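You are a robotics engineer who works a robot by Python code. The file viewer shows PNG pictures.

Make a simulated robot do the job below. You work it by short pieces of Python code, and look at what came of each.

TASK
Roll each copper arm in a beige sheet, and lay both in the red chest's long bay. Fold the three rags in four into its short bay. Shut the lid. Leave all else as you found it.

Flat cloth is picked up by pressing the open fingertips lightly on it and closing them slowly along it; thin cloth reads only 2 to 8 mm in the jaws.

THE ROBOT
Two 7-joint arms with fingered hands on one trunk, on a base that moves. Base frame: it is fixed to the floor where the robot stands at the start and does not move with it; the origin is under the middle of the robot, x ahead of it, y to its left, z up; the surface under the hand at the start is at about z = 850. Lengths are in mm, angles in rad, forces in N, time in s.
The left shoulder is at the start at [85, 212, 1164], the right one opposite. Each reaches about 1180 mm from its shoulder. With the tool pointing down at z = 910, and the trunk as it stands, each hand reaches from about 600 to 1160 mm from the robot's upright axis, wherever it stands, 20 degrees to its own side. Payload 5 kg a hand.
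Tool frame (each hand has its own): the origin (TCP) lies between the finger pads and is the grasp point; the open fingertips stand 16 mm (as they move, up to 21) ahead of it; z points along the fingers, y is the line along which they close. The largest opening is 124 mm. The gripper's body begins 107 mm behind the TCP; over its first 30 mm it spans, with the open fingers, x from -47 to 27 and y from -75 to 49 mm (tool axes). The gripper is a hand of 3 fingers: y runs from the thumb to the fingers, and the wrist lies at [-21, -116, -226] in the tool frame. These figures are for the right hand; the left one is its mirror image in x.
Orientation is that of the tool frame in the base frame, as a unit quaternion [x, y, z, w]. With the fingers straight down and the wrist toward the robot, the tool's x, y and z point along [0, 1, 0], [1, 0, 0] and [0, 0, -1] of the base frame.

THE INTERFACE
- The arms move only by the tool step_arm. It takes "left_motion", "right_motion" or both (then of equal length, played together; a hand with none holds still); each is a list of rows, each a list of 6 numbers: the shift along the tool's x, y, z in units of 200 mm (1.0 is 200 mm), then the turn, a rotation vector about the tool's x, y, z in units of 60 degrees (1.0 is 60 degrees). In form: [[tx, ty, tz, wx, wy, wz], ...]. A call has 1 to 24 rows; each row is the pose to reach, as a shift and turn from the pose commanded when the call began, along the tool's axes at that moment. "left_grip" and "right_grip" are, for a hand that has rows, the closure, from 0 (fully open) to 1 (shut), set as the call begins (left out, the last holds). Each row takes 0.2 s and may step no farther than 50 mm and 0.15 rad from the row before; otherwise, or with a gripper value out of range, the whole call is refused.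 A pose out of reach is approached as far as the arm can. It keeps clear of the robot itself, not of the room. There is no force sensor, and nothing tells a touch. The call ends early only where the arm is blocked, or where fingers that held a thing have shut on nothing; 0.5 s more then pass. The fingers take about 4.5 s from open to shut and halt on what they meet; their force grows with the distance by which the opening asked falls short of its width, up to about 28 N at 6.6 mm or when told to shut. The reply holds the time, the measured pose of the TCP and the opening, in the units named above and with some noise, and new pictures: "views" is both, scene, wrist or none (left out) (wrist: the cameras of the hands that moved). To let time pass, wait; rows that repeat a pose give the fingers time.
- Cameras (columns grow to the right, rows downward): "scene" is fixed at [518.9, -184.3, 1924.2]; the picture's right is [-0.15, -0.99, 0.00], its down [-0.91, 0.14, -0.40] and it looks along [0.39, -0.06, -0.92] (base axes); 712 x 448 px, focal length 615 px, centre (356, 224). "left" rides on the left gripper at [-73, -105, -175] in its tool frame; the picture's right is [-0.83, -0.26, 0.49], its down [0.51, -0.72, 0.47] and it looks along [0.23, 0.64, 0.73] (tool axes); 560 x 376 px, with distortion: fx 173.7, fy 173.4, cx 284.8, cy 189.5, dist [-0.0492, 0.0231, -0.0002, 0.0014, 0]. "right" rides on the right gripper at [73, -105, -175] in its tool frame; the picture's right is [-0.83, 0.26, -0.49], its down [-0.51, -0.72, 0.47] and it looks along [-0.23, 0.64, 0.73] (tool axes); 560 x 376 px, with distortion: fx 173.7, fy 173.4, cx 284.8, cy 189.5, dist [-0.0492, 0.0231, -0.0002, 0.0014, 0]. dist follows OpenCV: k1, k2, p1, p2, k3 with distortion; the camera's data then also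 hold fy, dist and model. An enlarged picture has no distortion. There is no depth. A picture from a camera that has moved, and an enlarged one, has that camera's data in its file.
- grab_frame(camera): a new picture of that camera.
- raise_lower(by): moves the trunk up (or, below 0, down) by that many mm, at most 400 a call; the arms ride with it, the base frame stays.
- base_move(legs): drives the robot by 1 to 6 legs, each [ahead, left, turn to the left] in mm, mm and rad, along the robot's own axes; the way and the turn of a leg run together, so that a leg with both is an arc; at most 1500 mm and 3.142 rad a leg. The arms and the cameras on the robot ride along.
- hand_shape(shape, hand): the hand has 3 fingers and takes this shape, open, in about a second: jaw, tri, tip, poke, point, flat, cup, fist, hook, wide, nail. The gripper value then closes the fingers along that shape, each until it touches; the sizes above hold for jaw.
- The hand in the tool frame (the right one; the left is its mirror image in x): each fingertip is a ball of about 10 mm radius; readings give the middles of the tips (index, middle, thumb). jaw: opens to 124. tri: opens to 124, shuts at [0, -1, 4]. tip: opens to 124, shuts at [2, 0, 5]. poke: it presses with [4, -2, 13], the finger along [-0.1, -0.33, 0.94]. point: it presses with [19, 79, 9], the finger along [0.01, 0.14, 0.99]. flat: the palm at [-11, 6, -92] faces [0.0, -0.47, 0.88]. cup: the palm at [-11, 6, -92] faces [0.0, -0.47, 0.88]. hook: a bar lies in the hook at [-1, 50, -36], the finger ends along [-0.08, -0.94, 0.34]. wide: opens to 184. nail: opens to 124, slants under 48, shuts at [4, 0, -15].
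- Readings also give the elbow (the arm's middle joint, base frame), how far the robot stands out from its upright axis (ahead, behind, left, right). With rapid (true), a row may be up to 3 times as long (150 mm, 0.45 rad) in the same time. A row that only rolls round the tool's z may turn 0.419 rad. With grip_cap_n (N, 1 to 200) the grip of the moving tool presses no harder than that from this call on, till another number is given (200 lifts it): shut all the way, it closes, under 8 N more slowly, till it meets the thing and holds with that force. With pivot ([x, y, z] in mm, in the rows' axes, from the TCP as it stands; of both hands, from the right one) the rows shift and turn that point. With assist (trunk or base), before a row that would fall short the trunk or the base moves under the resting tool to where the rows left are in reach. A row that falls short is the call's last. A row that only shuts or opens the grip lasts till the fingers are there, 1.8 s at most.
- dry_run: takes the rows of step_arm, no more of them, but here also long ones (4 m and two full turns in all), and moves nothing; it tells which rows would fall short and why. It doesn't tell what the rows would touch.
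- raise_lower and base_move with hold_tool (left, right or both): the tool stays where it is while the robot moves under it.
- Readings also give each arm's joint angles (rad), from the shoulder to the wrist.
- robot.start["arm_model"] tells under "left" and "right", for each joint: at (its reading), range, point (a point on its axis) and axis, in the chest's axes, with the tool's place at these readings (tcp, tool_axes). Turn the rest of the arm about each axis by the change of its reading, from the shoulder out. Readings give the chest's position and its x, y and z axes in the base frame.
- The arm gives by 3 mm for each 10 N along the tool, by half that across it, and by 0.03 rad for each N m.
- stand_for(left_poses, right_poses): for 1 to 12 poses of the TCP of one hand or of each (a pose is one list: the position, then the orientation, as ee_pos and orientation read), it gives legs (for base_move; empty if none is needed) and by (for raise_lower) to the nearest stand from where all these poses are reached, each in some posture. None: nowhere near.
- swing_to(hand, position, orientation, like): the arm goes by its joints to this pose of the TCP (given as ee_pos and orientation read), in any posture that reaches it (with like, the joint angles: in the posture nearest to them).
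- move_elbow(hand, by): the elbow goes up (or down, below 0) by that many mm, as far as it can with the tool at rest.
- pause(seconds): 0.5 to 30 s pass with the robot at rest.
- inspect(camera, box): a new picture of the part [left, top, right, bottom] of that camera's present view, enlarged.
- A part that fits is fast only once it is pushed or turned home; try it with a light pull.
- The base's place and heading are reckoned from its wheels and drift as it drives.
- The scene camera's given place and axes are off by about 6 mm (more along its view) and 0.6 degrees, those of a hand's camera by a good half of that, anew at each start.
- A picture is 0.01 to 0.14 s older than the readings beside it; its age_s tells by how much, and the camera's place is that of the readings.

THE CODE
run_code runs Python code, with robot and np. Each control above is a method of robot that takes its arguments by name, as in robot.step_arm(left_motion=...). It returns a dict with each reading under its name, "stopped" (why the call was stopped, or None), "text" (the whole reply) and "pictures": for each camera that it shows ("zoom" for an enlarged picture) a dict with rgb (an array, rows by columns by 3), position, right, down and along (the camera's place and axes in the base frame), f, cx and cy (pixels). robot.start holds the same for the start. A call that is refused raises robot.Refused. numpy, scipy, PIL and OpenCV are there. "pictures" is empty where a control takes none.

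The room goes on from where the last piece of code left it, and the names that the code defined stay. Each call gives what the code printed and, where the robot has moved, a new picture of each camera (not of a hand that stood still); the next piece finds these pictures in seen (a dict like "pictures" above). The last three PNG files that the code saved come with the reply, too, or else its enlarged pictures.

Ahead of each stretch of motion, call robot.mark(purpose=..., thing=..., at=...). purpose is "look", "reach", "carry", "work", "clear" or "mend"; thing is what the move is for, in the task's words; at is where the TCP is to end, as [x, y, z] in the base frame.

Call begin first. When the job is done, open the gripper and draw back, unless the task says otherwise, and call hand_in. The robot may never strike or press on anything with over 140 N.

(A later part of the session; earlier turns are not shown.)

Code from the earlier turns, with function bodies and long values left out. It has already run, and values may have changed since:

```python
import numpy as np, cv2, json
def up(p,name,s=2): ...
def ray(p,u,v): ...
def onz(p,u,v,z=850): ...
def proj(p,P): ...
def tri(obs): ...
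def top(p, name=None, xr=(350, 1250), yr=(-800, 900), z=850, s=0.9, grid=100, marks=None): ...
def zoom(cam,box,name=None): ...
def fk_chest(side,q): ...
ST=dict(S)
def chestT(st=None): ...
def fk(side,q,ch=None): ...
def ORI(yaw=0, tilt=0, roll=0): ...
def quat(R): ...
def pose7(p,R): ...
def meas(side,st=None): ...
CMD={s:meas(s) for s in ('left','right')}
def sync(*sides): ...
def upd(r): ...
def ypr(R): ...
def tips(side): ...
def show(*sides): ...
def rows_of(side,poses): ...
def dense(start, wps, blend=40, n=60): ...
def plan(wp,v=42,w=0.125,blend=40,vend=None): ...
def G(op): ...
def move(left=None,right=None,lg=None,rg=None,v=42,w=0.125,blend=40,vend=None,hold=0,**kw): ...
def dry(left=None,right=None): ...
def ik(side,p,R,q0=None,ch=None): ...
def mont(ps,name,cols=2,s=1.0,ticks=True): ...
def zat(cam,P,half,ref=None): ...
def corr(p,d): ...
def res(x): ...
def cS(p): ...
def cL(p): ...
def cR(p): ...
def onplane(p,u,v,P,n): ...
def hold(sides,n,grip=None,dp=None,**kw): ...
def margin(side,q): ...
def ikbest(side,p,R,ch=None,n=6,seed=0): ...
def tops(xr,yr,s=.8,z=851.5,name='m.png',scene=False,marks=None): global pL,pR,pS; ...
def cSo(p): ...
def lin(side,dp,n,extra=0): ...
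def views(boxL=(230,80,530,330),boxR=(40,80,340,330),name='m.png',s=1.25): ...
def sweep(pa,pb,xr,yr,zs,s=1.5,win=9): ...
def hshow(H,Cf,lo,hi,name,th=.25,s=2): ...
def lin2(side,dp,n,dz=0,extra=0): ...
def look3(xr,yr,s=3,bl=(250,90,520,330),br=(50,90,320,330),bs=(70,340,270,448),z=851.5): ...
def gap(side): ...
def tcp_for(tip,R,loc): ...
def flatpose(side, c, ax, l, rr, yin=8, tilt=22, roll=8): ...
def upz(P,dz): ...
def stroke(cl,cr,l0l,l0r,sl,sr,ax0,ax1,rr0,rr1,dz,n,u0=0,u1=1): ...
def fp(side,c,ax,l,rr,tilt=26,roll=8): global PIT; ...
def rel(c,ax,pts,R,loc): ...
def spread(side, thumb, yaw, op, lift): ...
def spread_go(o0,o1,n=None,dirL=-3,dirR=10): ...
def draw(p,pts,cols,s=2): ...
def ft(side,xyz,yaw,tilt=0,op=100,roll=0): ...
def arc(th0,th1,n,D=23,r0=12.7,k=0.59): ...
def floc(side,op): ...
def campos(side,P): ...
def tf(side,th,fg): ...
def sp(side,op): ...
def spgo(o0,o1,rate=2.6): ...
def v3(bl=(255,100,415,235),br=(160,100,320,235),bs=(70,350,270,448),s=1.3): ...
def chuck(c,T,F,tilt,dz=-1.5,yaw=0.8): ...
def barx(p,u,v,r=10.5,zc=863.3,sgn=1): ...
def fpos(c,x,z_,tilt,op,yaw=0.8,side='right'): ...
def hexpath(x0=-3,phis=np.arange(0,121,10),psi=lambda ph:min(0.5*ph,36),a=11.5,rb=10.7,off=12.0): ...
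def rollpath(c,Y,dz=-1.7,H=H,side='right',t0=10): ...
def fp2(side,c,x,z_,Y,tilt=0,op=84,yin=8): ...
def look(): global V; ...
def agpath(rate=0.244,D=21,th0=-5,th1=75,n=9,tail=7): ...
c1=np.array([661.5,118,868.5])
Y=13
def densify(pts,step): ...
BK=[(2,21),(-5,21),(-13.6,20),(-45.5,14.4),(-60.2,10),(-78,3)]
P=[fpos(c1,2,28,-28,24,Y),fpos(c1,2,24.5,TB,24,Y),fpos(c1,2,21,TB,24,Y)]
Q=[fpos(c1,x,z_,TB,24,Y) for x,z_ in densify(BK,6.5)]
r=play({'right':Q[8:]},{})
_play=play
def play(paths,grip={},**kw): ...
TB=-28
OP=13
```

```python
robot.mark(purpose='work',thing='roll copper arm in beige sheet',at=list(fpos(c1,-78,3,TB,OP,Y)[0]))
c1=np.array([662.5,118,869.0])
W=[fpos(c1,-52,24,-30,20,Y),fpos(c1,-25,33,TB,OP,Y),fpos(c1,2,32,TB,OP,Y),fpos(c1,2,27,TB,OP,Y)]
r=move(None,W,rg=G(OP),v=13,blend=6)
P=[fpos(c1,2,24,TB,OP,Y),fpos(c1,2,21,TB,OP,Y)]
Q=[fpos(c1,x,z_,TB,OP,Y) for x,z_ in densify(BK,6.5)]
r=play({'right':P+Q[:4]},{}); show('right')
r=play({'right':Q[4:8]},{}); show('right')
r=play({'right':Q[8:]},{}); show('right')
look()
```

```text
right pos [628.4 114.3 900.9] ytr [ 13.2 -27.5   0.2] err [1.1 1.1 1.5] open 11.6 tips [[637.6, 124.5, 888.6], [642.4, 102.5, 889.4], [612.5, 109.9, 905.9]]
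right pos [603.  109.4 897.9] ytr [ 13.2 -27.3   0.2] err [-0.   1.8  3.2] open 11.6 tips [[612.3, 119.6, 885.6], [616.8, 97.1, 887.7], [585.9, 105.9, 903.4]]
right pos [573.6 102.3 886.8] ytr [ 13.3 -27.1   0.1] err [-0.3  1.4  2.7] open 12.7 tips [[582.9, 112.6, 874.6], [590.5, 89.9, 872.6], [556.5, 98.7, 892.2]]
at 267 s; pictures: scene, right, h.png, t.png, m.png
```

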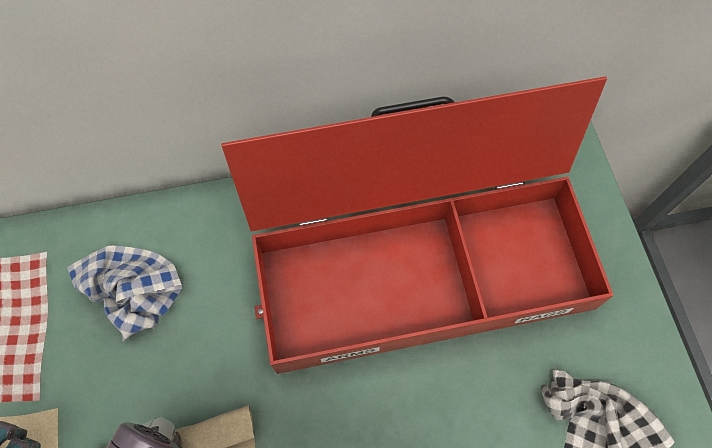

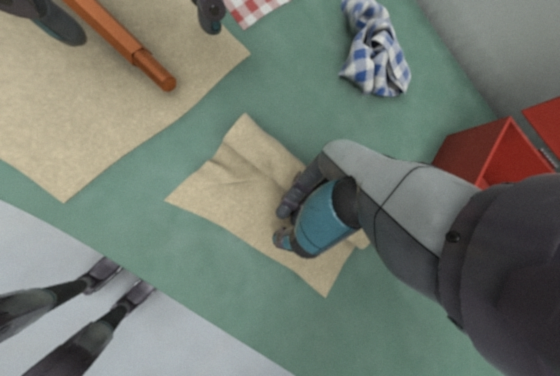

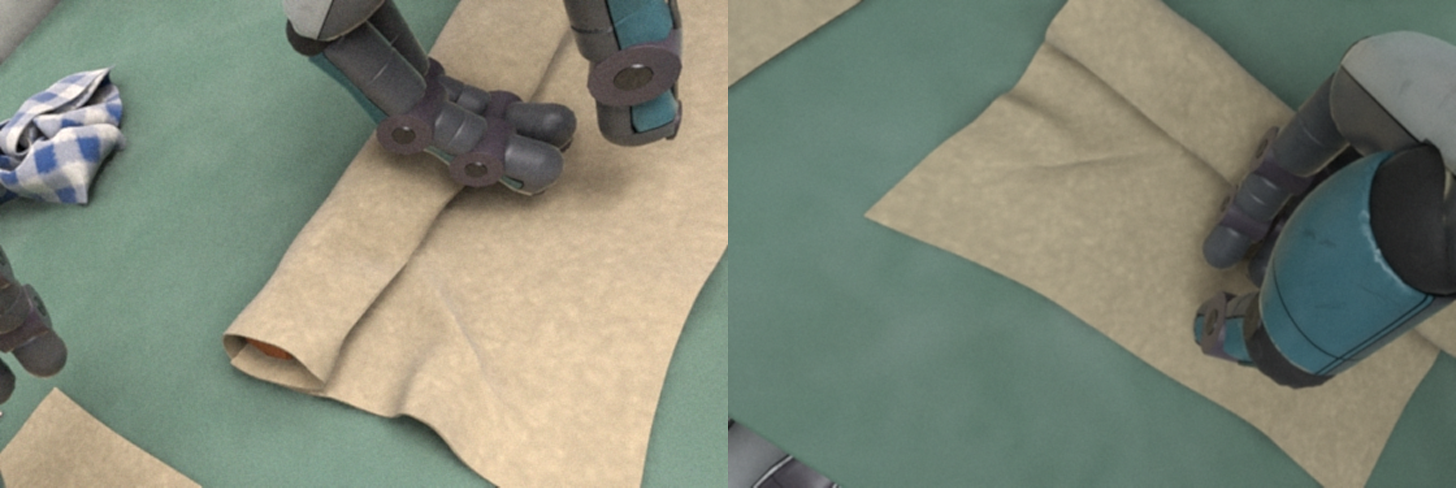

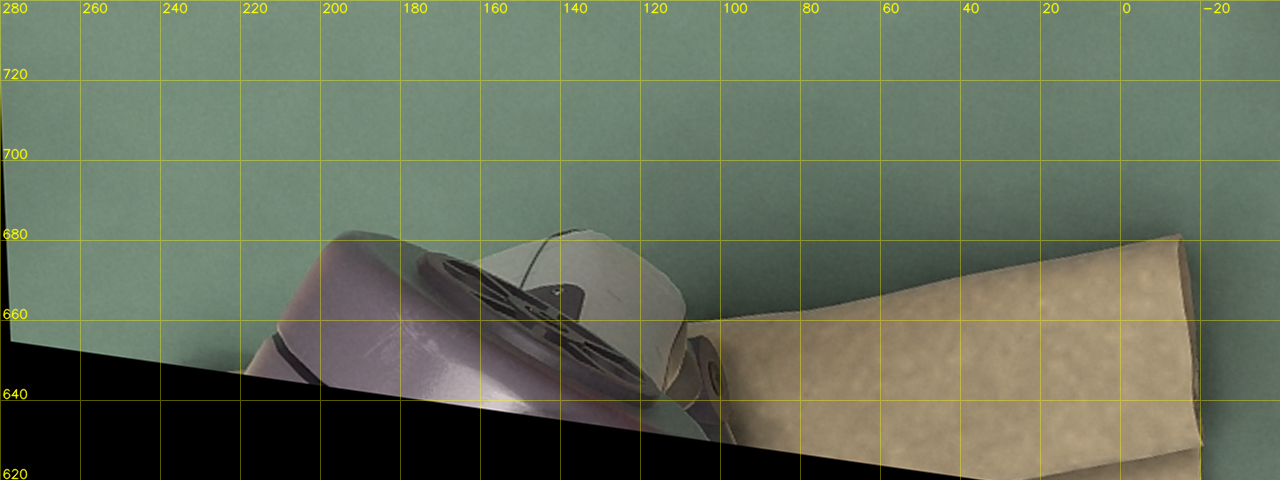

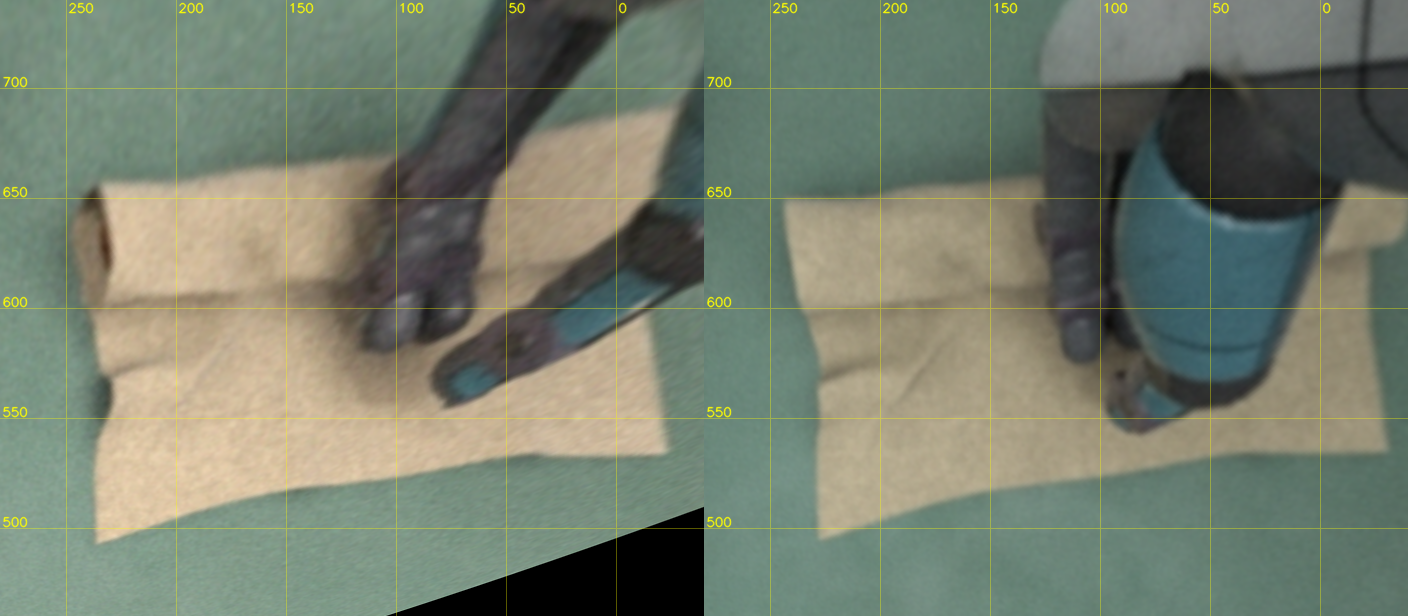

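```python
def backstroke(c,Y,side='right',TB=-28,OP=13,path=BK,first=None):
    W=[fpos(c,-44,12,TB,OP,Y,side)] if first is None else first
    W=W+[fpos(c,-42,24,TB,OP,Y,side),fpos(c,-22,34,TB,OP,Y,side),fpos(c,3,33,TB,OP,Y,side),fpos(c,3,27,TB,OP,Y,side)]
    kw={side:W}
    move(kw.get('left'),kw.get('right'),v=15,blend=8)
    P=[fpos(c,3,23.5,TB,OP,Y,side),fpos(c,2,21,TB,OP,Y,side)]
    Q=[fpos(c,x,z_,TB,OP,Y,side) for x,z_ in densify(path,8)]
    r=play({side:P+Q},{}); show(side)
    return r
c1=np.array([631,127,869.0]); Y=8
robot.mark(purpose='work',thing='roll copper arm in beige sheet',at=list(fpos(c1,-78,3,TB,OP,Y)[0]))
backstroke(c1,Y)
tops((440,700),(-40,280),s=2.2,z=853,name='m1.png')
V=v3(bl=(300,90,470,240),br=(190,110,380,290),bs=None)
```

```text
right pos [541.7 118.3 883.5] ytr [  8.2 -27.9   0.1] err [ 0.5  0.6 -0.6] open 12.2 tips [[551.7, 127.7, 871.1], [555.7, 104.5, 871.1], [524.4, 116.2, 889.1]]
at 272 s; pictures: scene, right, m1.png, h.png
```

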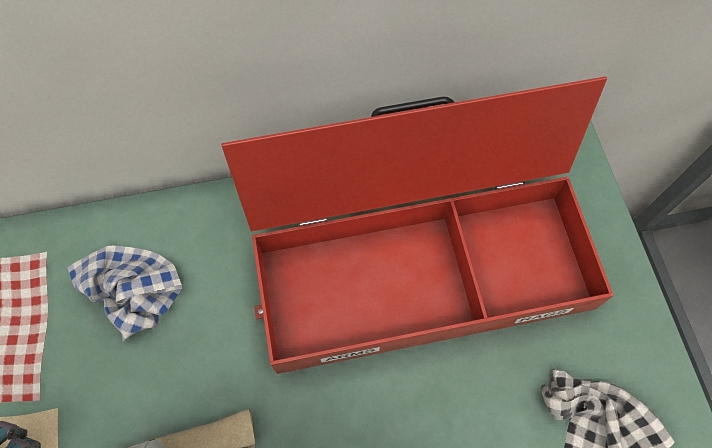

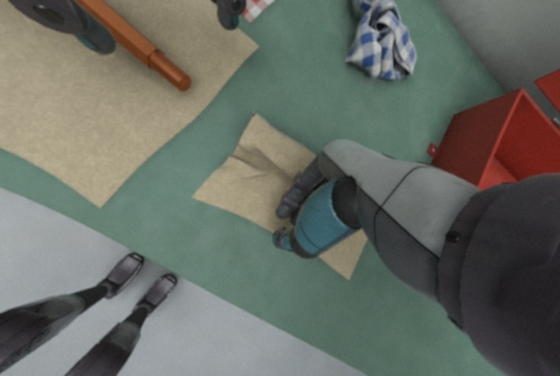

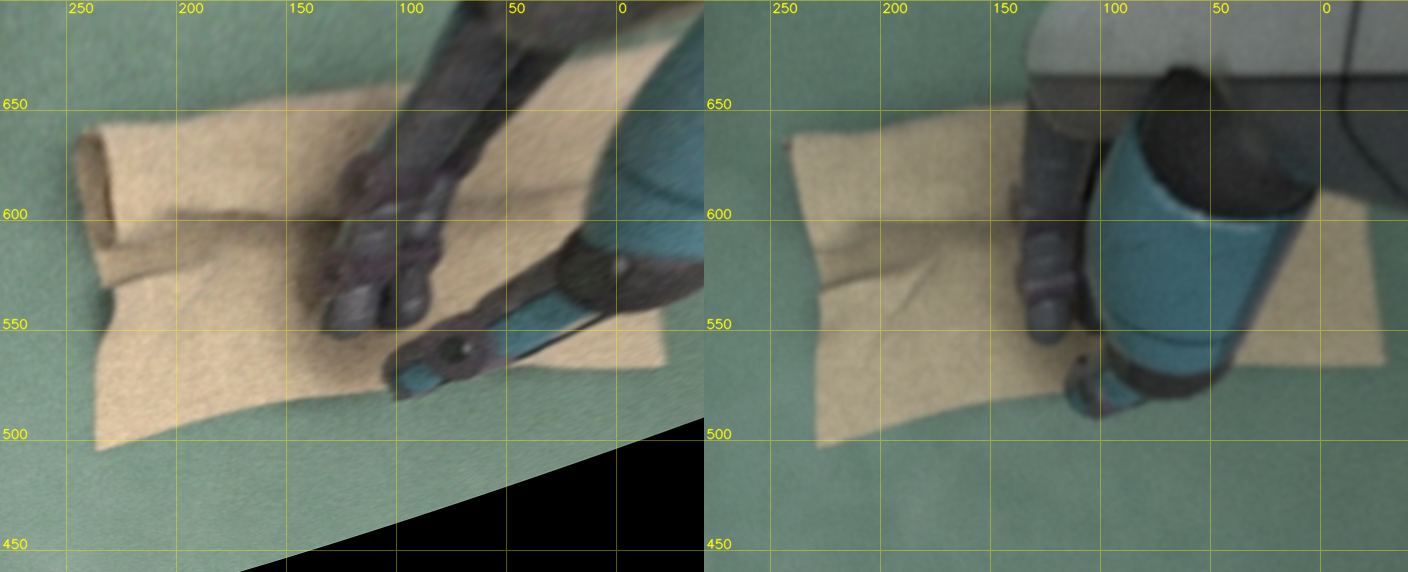

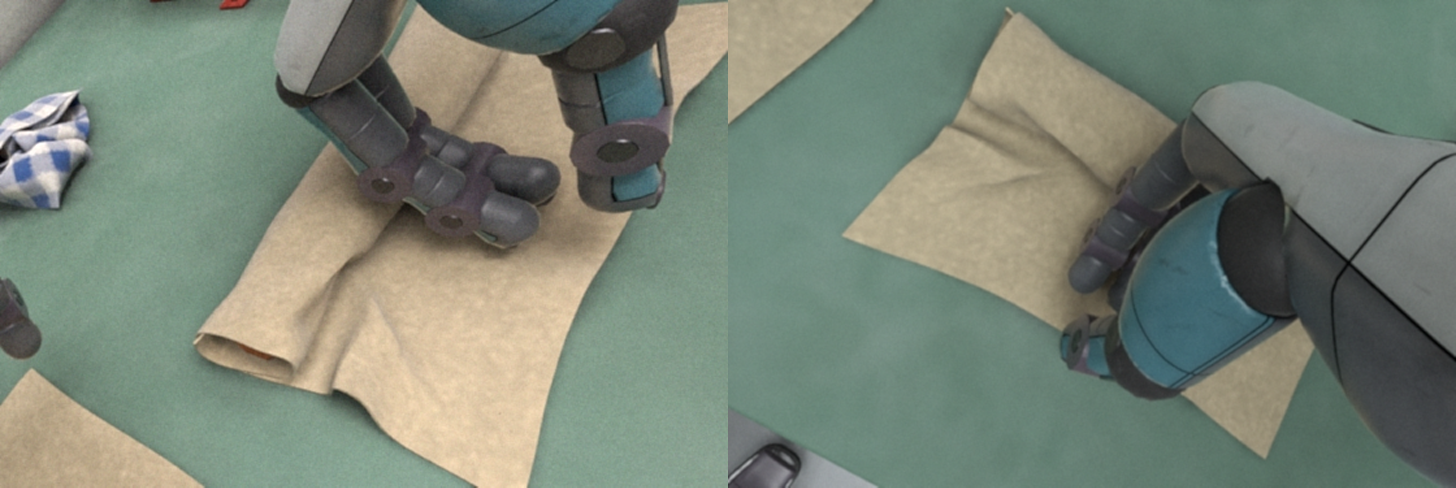

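```python
BK=[(2,21),(-7,20),(-24,15.3),(-45,10.5),(-60,5.5),(-70,1.5)]
c1=np.array([627,125,869.0]); Y=7
robot.mark(purpose='work',thing='roll copper arm in beige sheet',at=list(fpos(c1,-70,1.5,TB,OP,Y)[0]))
backstroke(c1,Y,path=BK,first=[fpos(c1,-68,14,TB,OP,Y)])
tops((440,700),(-40,280),s=2.2,z=853,name='m1.png')
V=v3(bl=(300,90,470,240),br=(190,110,380,290),bs=None)
```

```text
right pos [552.4 121.6 896.1] ytr [  7.5 -25.7  -0.3] err [ 7.4  3.4 13.5] open 12.7 tips [[562.2, 130.7, 886.2], [564.4, 106.7, 888.5], [534.9, 119.8, 901.1]]
at 277 s; pictures: scene, right, m1.png, h.png
```

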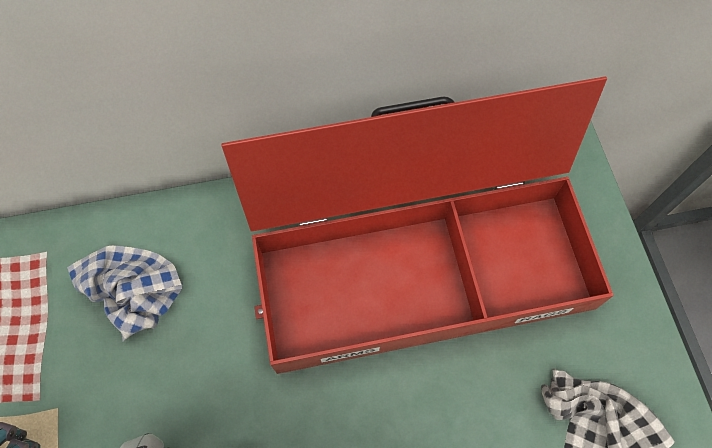

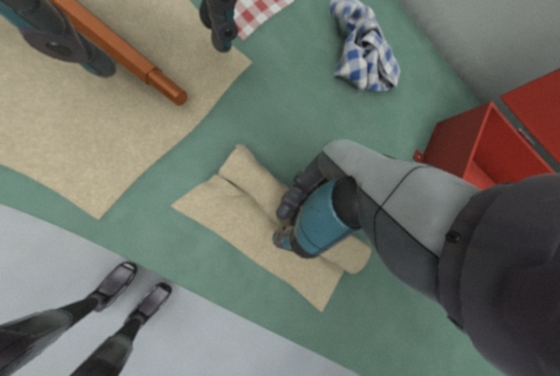

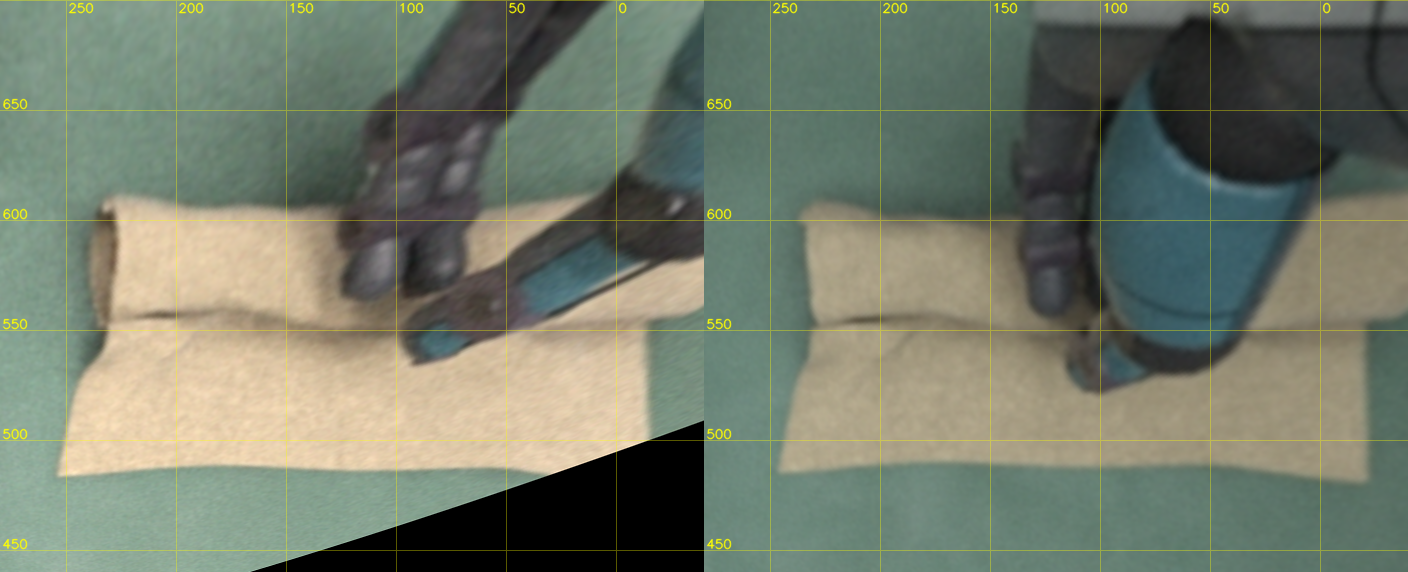

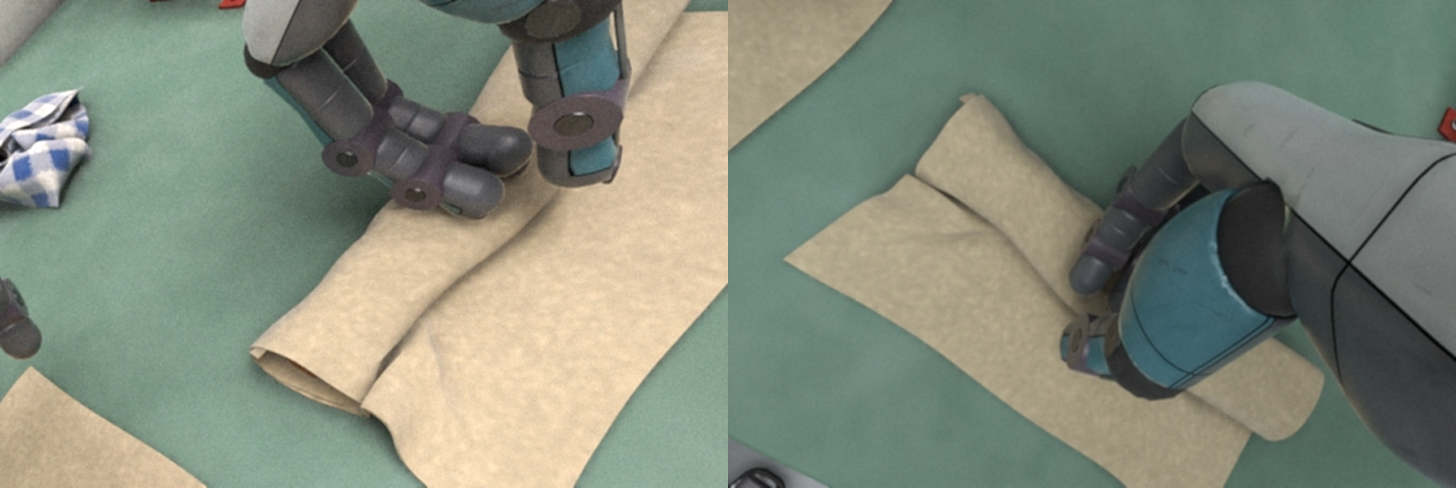

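```python
c1=np.array([582,120,869.0]); Y=3
robot.mark(purpose='work',thing='roll copper arm in beige sheet',at=list(fpos(c1,-62,3,TB,OP,Y)[0]))
Q=[fpos(c1,-21,8,TB,OP,6),fpos(c1,-19.5,14.5,TB,OP,4.5)]+[fpos(c1,x,z_,TB,OP,Y) for x,z_ in densify([(-19.5,15),(-32,12.8),(-47,8.5),(-62,2.5)],7.5)]
r=play({'right':Q[:4]},{}); show('right')
r=play({'right':Q[4:]},{}); show('right')
tops((420,680),(-60,280),s=2.1,z=853,name='m1.png')
V=v3(bl=(330,110,500,260),br=(190,110,380,290),bs=None)
```

```text
right pos [539.5 122.2 901.6] ytr [  3.  -26.6  -0.3] err [3.8 1.4 8.3] open 14.6 tips [[553.0, 132.1, 888.8], [555.9, 107.4, 886.6], [522.0, 121.8, 906.9]]
right pos [510.  122.1 891.6] ytr [  3.1 -26.3  -0.3] err [2.3 2.7 8. ] open 11.3 tips [[521.6, 131.7, 880.2], [520.3, 107.3, 882.2], [492.5, 121.6, 896.8]]
at 279 s; pictures: scene, right, m1.png, h.png
```

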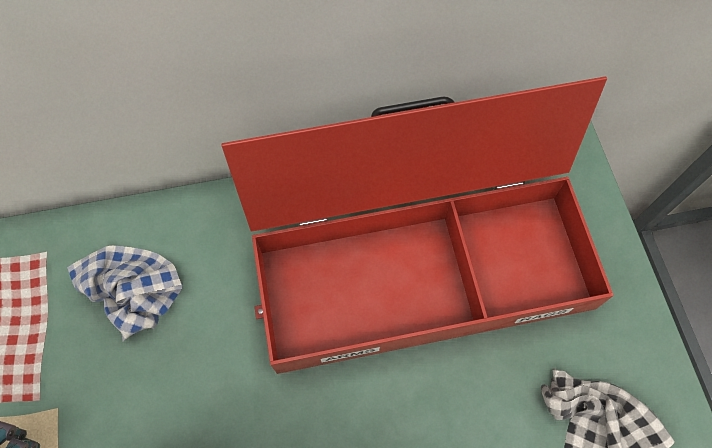

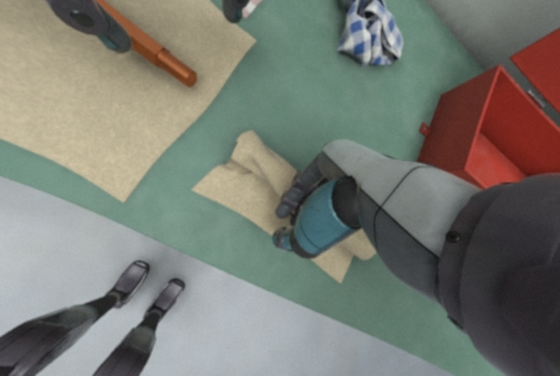

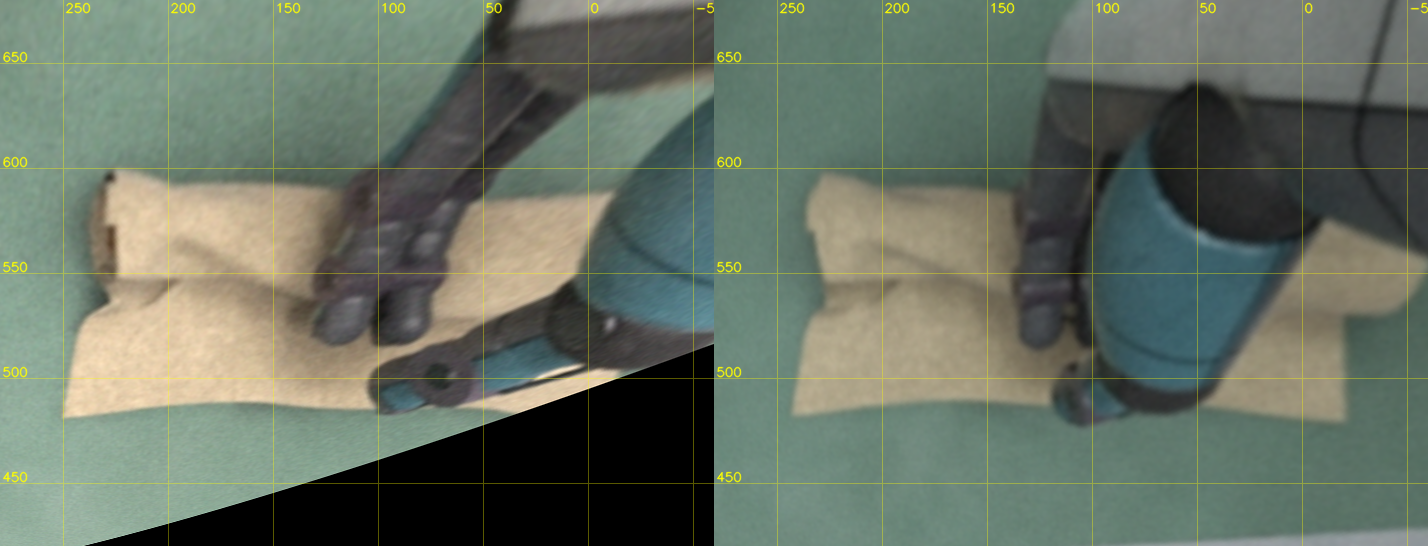

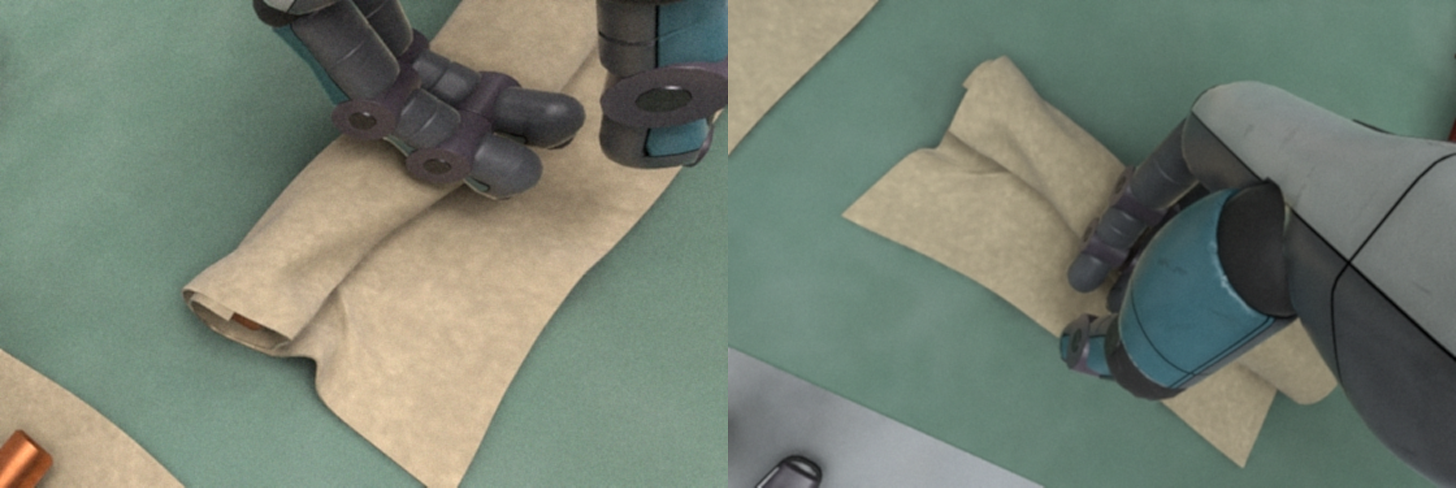

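```python
def zerr(side): return meas(side)[0][2]-CMD[side][0][2]
def feelstroke(c,Y,side='right',TB=-28,OP=13,x0=-9,zt=25.5,press=3.0,first=[],rel=[(0,0),(-26,-4.6),(-42,-9.5),(-56,-16)]):
    W=first+[fpos(c,-30,34,TB,OP,Y,side),fpos(c,x0,37,TB,OP,Y,side),fpos(c,x0,zt+4,TB,OP,Y,side),fpos(c,x0,zt-press,TB,OP,Y,side)]
    kw={side:W}
    move(kw.get('left'),kw.get('right'),v=14,blend=5,vend=5)
    e=zerr(side); z0=zt-press
    print('first err',round(e,1))
    if e<0.8:
        z0-=3; play({side:[fpos(c,x0,z0,TB,OP,Y,side)]}); e=zerr(side); print('err',round(e,1))
    z0+=(e-press)*1.2
    Q=[fpos(c,x0+x,z0+z_,TB,OP,Y,side) for x,z_ in densify(rel,7.5)]
    play({side:Q[:4]}); show(side)
    e=zerr(side); dz=np.clip(e-press-0.5,-2.5,5)
    play({side:[upz(q,dz*min(1,(i+1)/2)) for i,q in enumerate(Q[4:])]}); show(side)
c1=np.array([558,112,869.0]); Y=1
robot.mark(purpose='work',thing='roll copper arm in beige sheet',at=list(fpos(c1,-65,7,TB,OP,Y)[0]))
feelstroke(c1,Y,first=[fpos(c1,-40,20,TB,OP,Y)])
tops((400,660),(-60,280),s=2.1,z=853,name='m1.png')
V=v3(bl=(350,110,540,270),br=(190,110,380,290),bs=None)
```

```text
first err -0.2
err 0.9
right pos [510.  115.1 895.5] ytr [  1.1 -27.1  -0.2] err [2.  0.7 2.9] open 11.9 tips [[521.8, 124.3, 884.0], [521.8, 100.2, 883.1], [492.5, 115.2, 900.9]]
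right pos [481.3 115.1 881.7] ytr [  1.2 -27.4  -0.1] err [0.5 1.2 0.3] open 13.0 tips [[493.0, 124.3, 870.1], [494.4, 100.2, 868.6], [463.9, 115.2, 887.2]]
at 284 s; pictures: scene, right, m1.png, h.png
```

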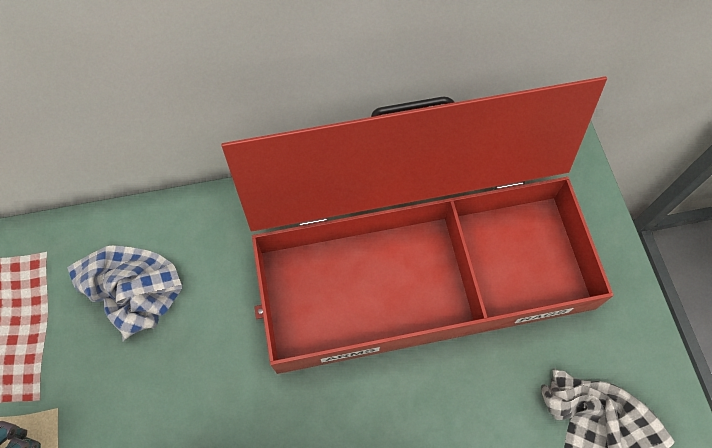

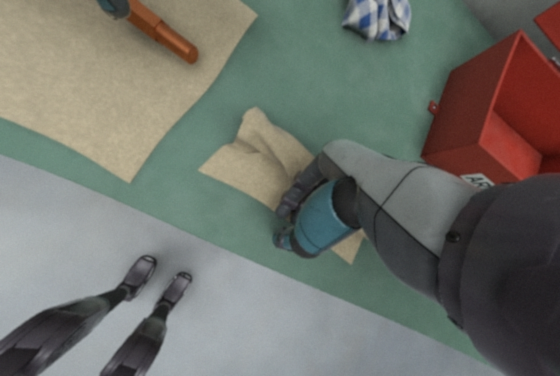

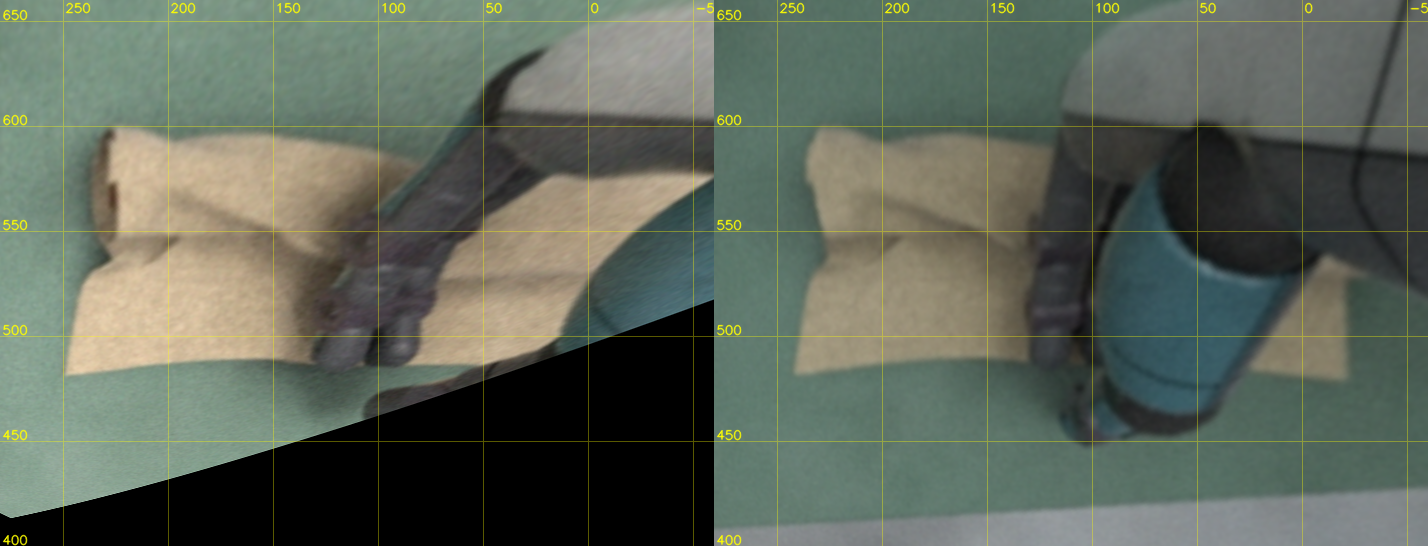

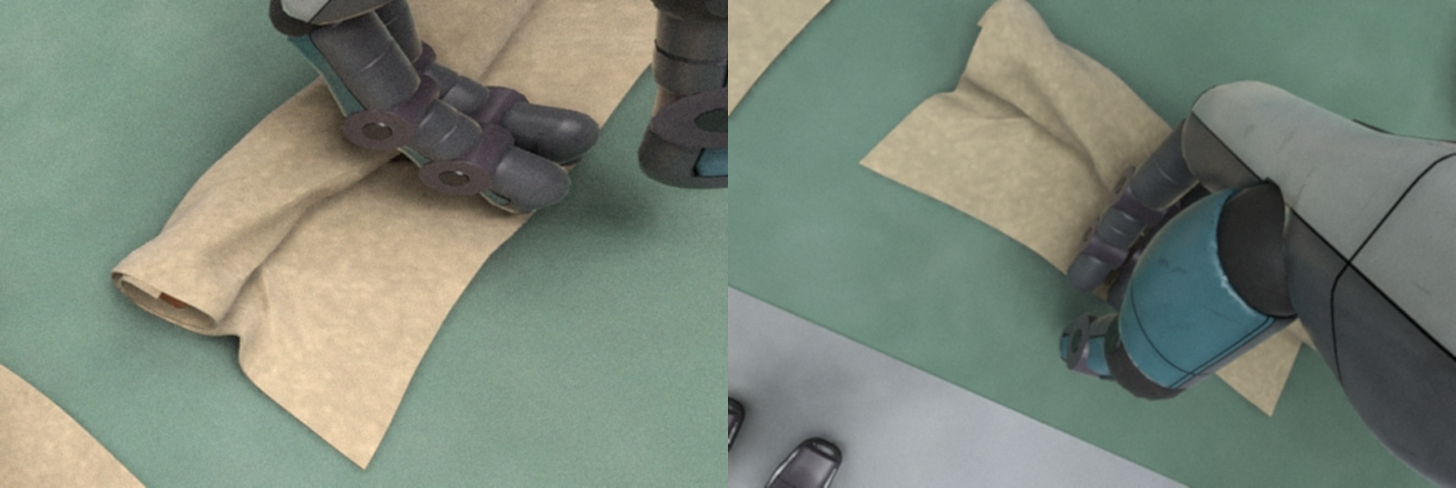

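```python
c1=np.array([557,142,869.0]); Y=-2
robot.mark(purpose='work',thing='roll copper arm in beige sheet',at=list(fpos(c1,-62,3,TB,OP,Y)[0]))
feelstroke(c1,Y,x0=-4,zt=23,press=5.5,first=[ft('right',(492,114,884),1,TB,OP)],rel=[(0,0),(-30,-4.0),(-46,-8),(-62,-14)])
tops((400,660),(-60,280),s=2.1,z=853,name='m1.png')
V=v3(bl=(350,110,540,270),br=(190,110,380,290),bs=None)
```

```text
first err 1.6
right pos [518.1 148.4 899.2] ytr [ -1.5 -26.4  -0.3] err [5.3 1.6 9. ] open 12.4 tips [[530.4, 157.0, 887.8], [528.8, 131.7, 888.4], [500.6, 149.3, 904.4]]
right pos [487.8 149.8 897.4] ytr [ -1.4 -25.4  -0.6] err [ 8.8  1.8 14.4] open 12.2 tips [[498.3, 157.5, 886.7], [496.9, 134.3, 887.9], [470.2, 150.7, 902.3]]
at 290 s; pictures: scene, right, m1.png, h.png
```

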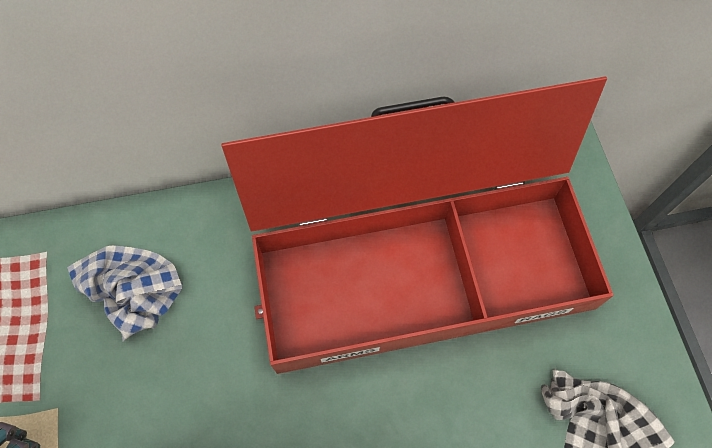

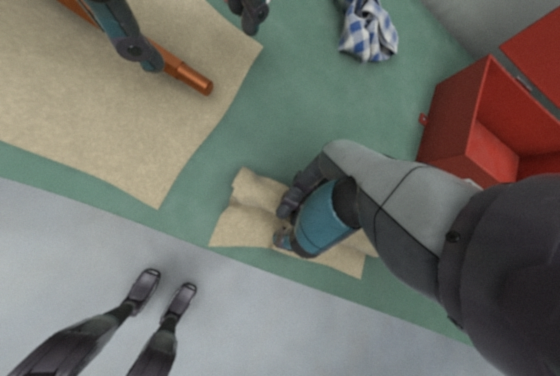

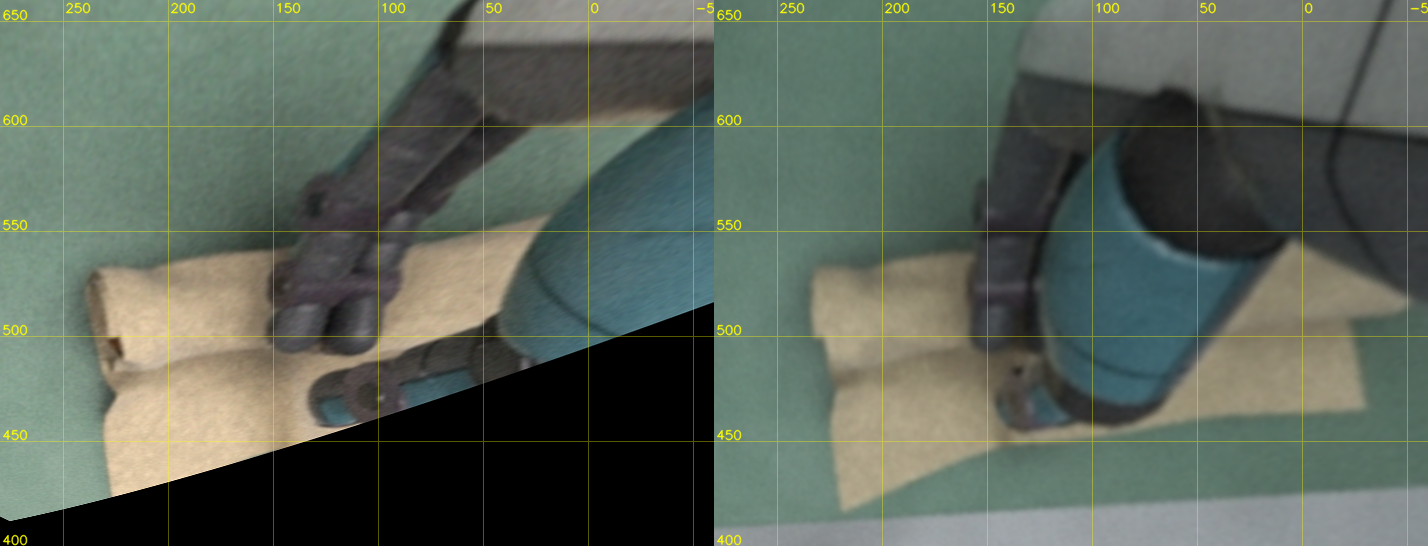

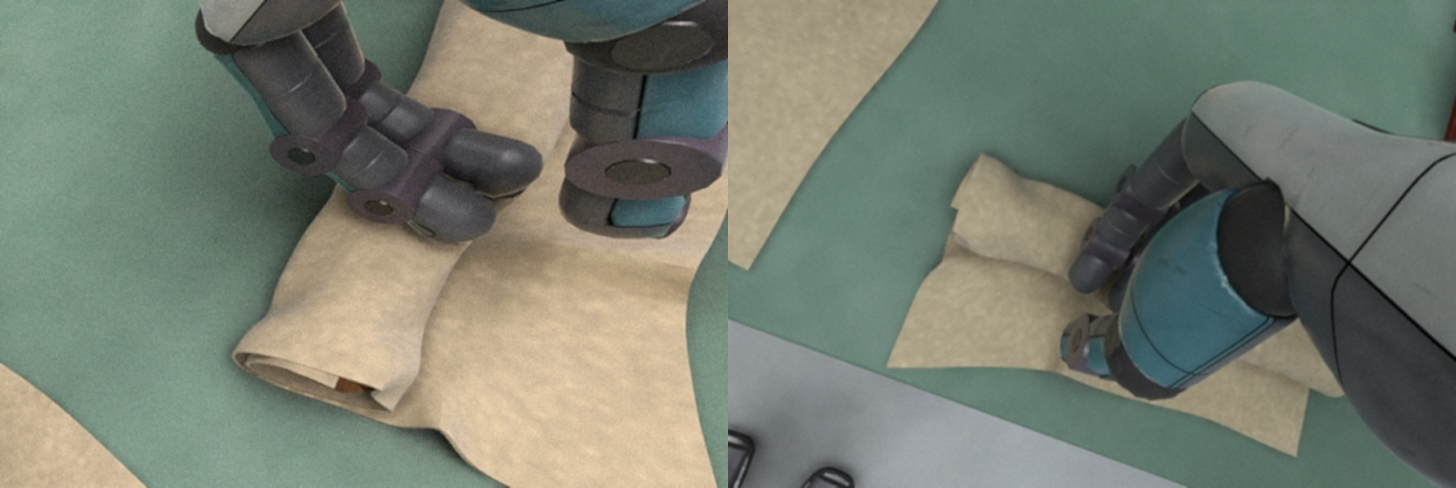

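```python
robot.mark(purpose='work',thing='roll copper arm in beige sheet',at=[615,150,895])
b0=np.array([497.5,146,0])
W=[ft('right',(492,145,878),-1.5,TB,OP),ft('right',(499,145.5,882.5),-1.5,TB,OP),ft('right',(560,143,882.5),-3,TB,OP),ft('right',(625,140,882.5),-4,TB,OP)]
r=move(None,W,v=14,blend=3,vend=7); show('right')
tops((480,740),(-60,280),s=2.1,z=853,name='m1.png')
V=v3(bl=(310,80,480,240),br=(190,110,380,290),bs=(70,370,270,448))
```

```text
right pos [613.4 144.4 894.3] ytr [ -4.  -28.2  -0.1] err [ 0.3  0.3 -0.3] open 14.3 tips [[625.6, 152.6, 881.9], [624.4, 128.2, 881.8], [596.1, 146.1, 900.0]]
at 293 s; pictures: scene, right, m1.png, h.png, s.png
```

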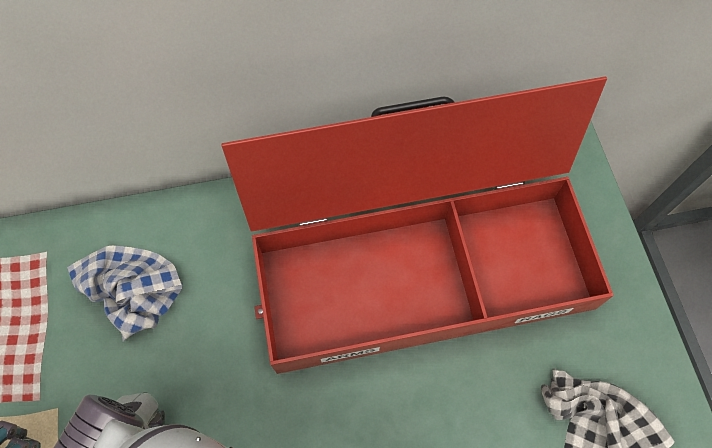

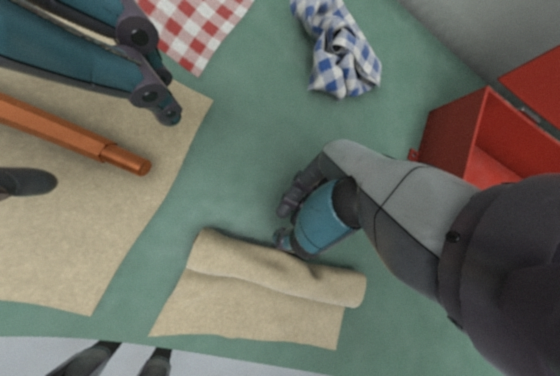

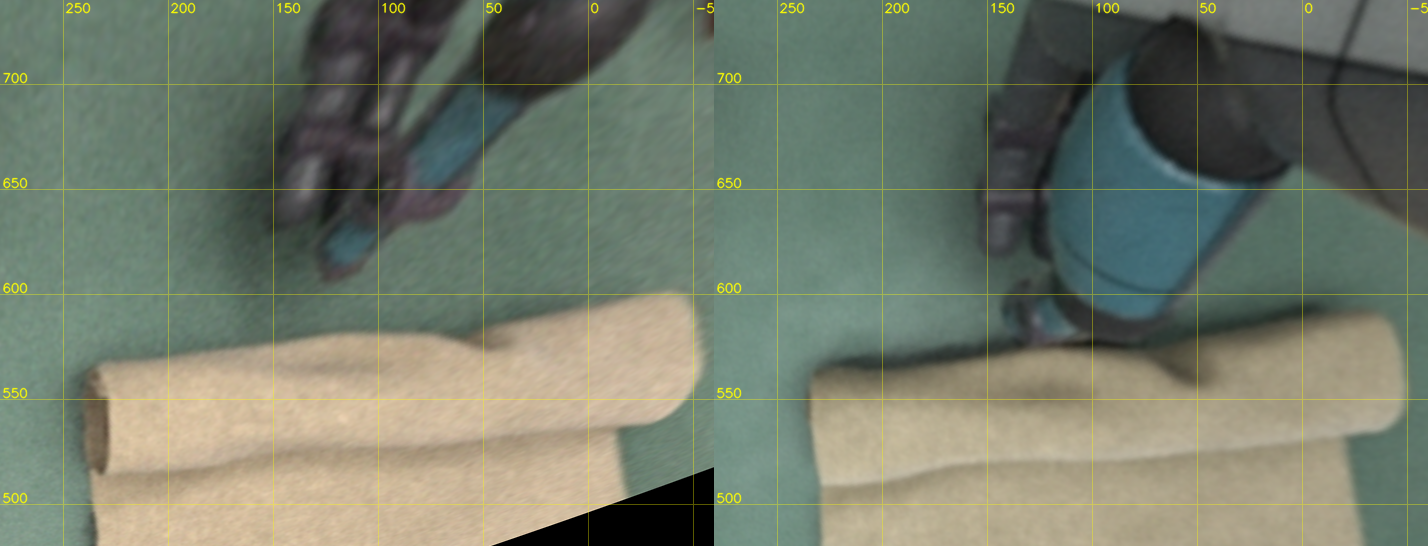

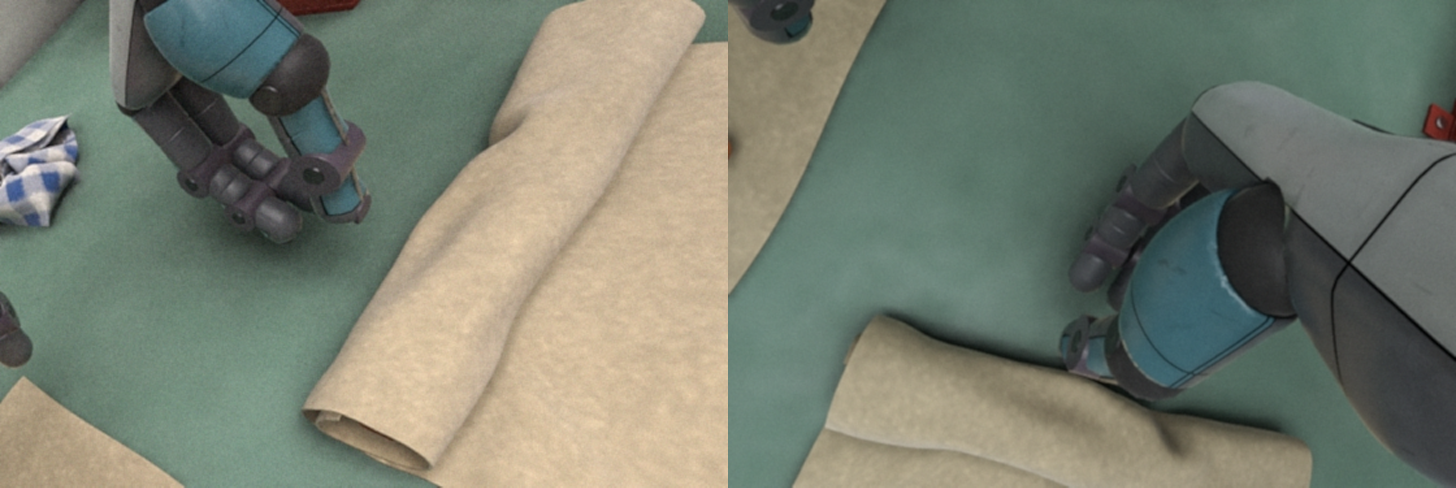

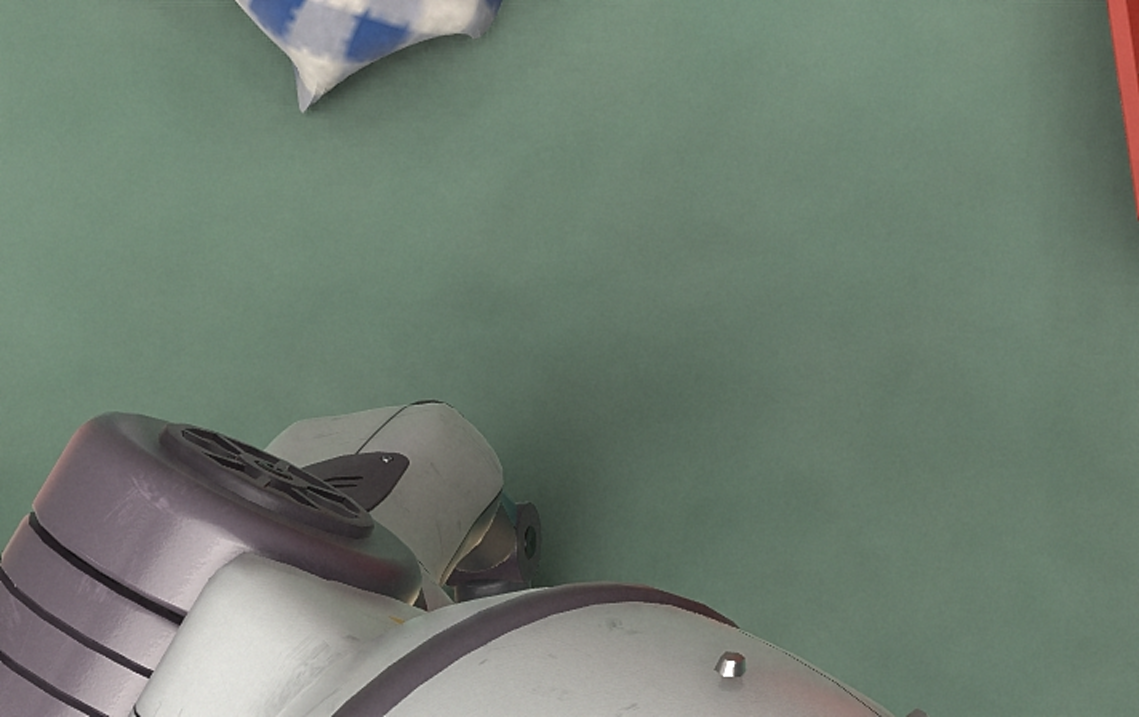

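```python
Y=5.5
c1=np.array([548.5,117,867.0])
g0=(c1+np.array([0,0,2.5]),ORI(Y,0))
robot.mark(purpose='reach',thing='copper arm in beige sheet',at=list(g0[0]))
p,R=CMD['right']
W=[(p+np.array([0,0,25]),R),(g0[0]+np.array([25,5,55]),ORI(Y-3,-12)),upz(g0,50)]
r=move(None,W,rg=G(80),v=9,w=0.06,blend=10,hold=2); show('right')
r=move(None,[upz(g0,1.5)],v=12,vend=6); show('right')
V=v3(bl=(350,110,540,270),br=(170,130,380,300),bs=None)
```

```text
right pos [548.3 117.9 918.3] ytr [5.4 0.1 0.2] err [-0.2  0.9 -1.2] open 79.1 tips [[595.6, 132.6, 912.3], [598.3, 107.8, 911.8], [497.5, 112.8, 914.9]]
right pos [549.  117.7 871. ] ytr [5.4 0.2 0.1] err [0.5 0.7 0. ] open 79.1 tips [[596.3, 132.4, 865.0], [599.0, 107.6, 864.6], [498.2, 112.6, 867.6]]
at 298 s; pictures: scene, right, h.png
```

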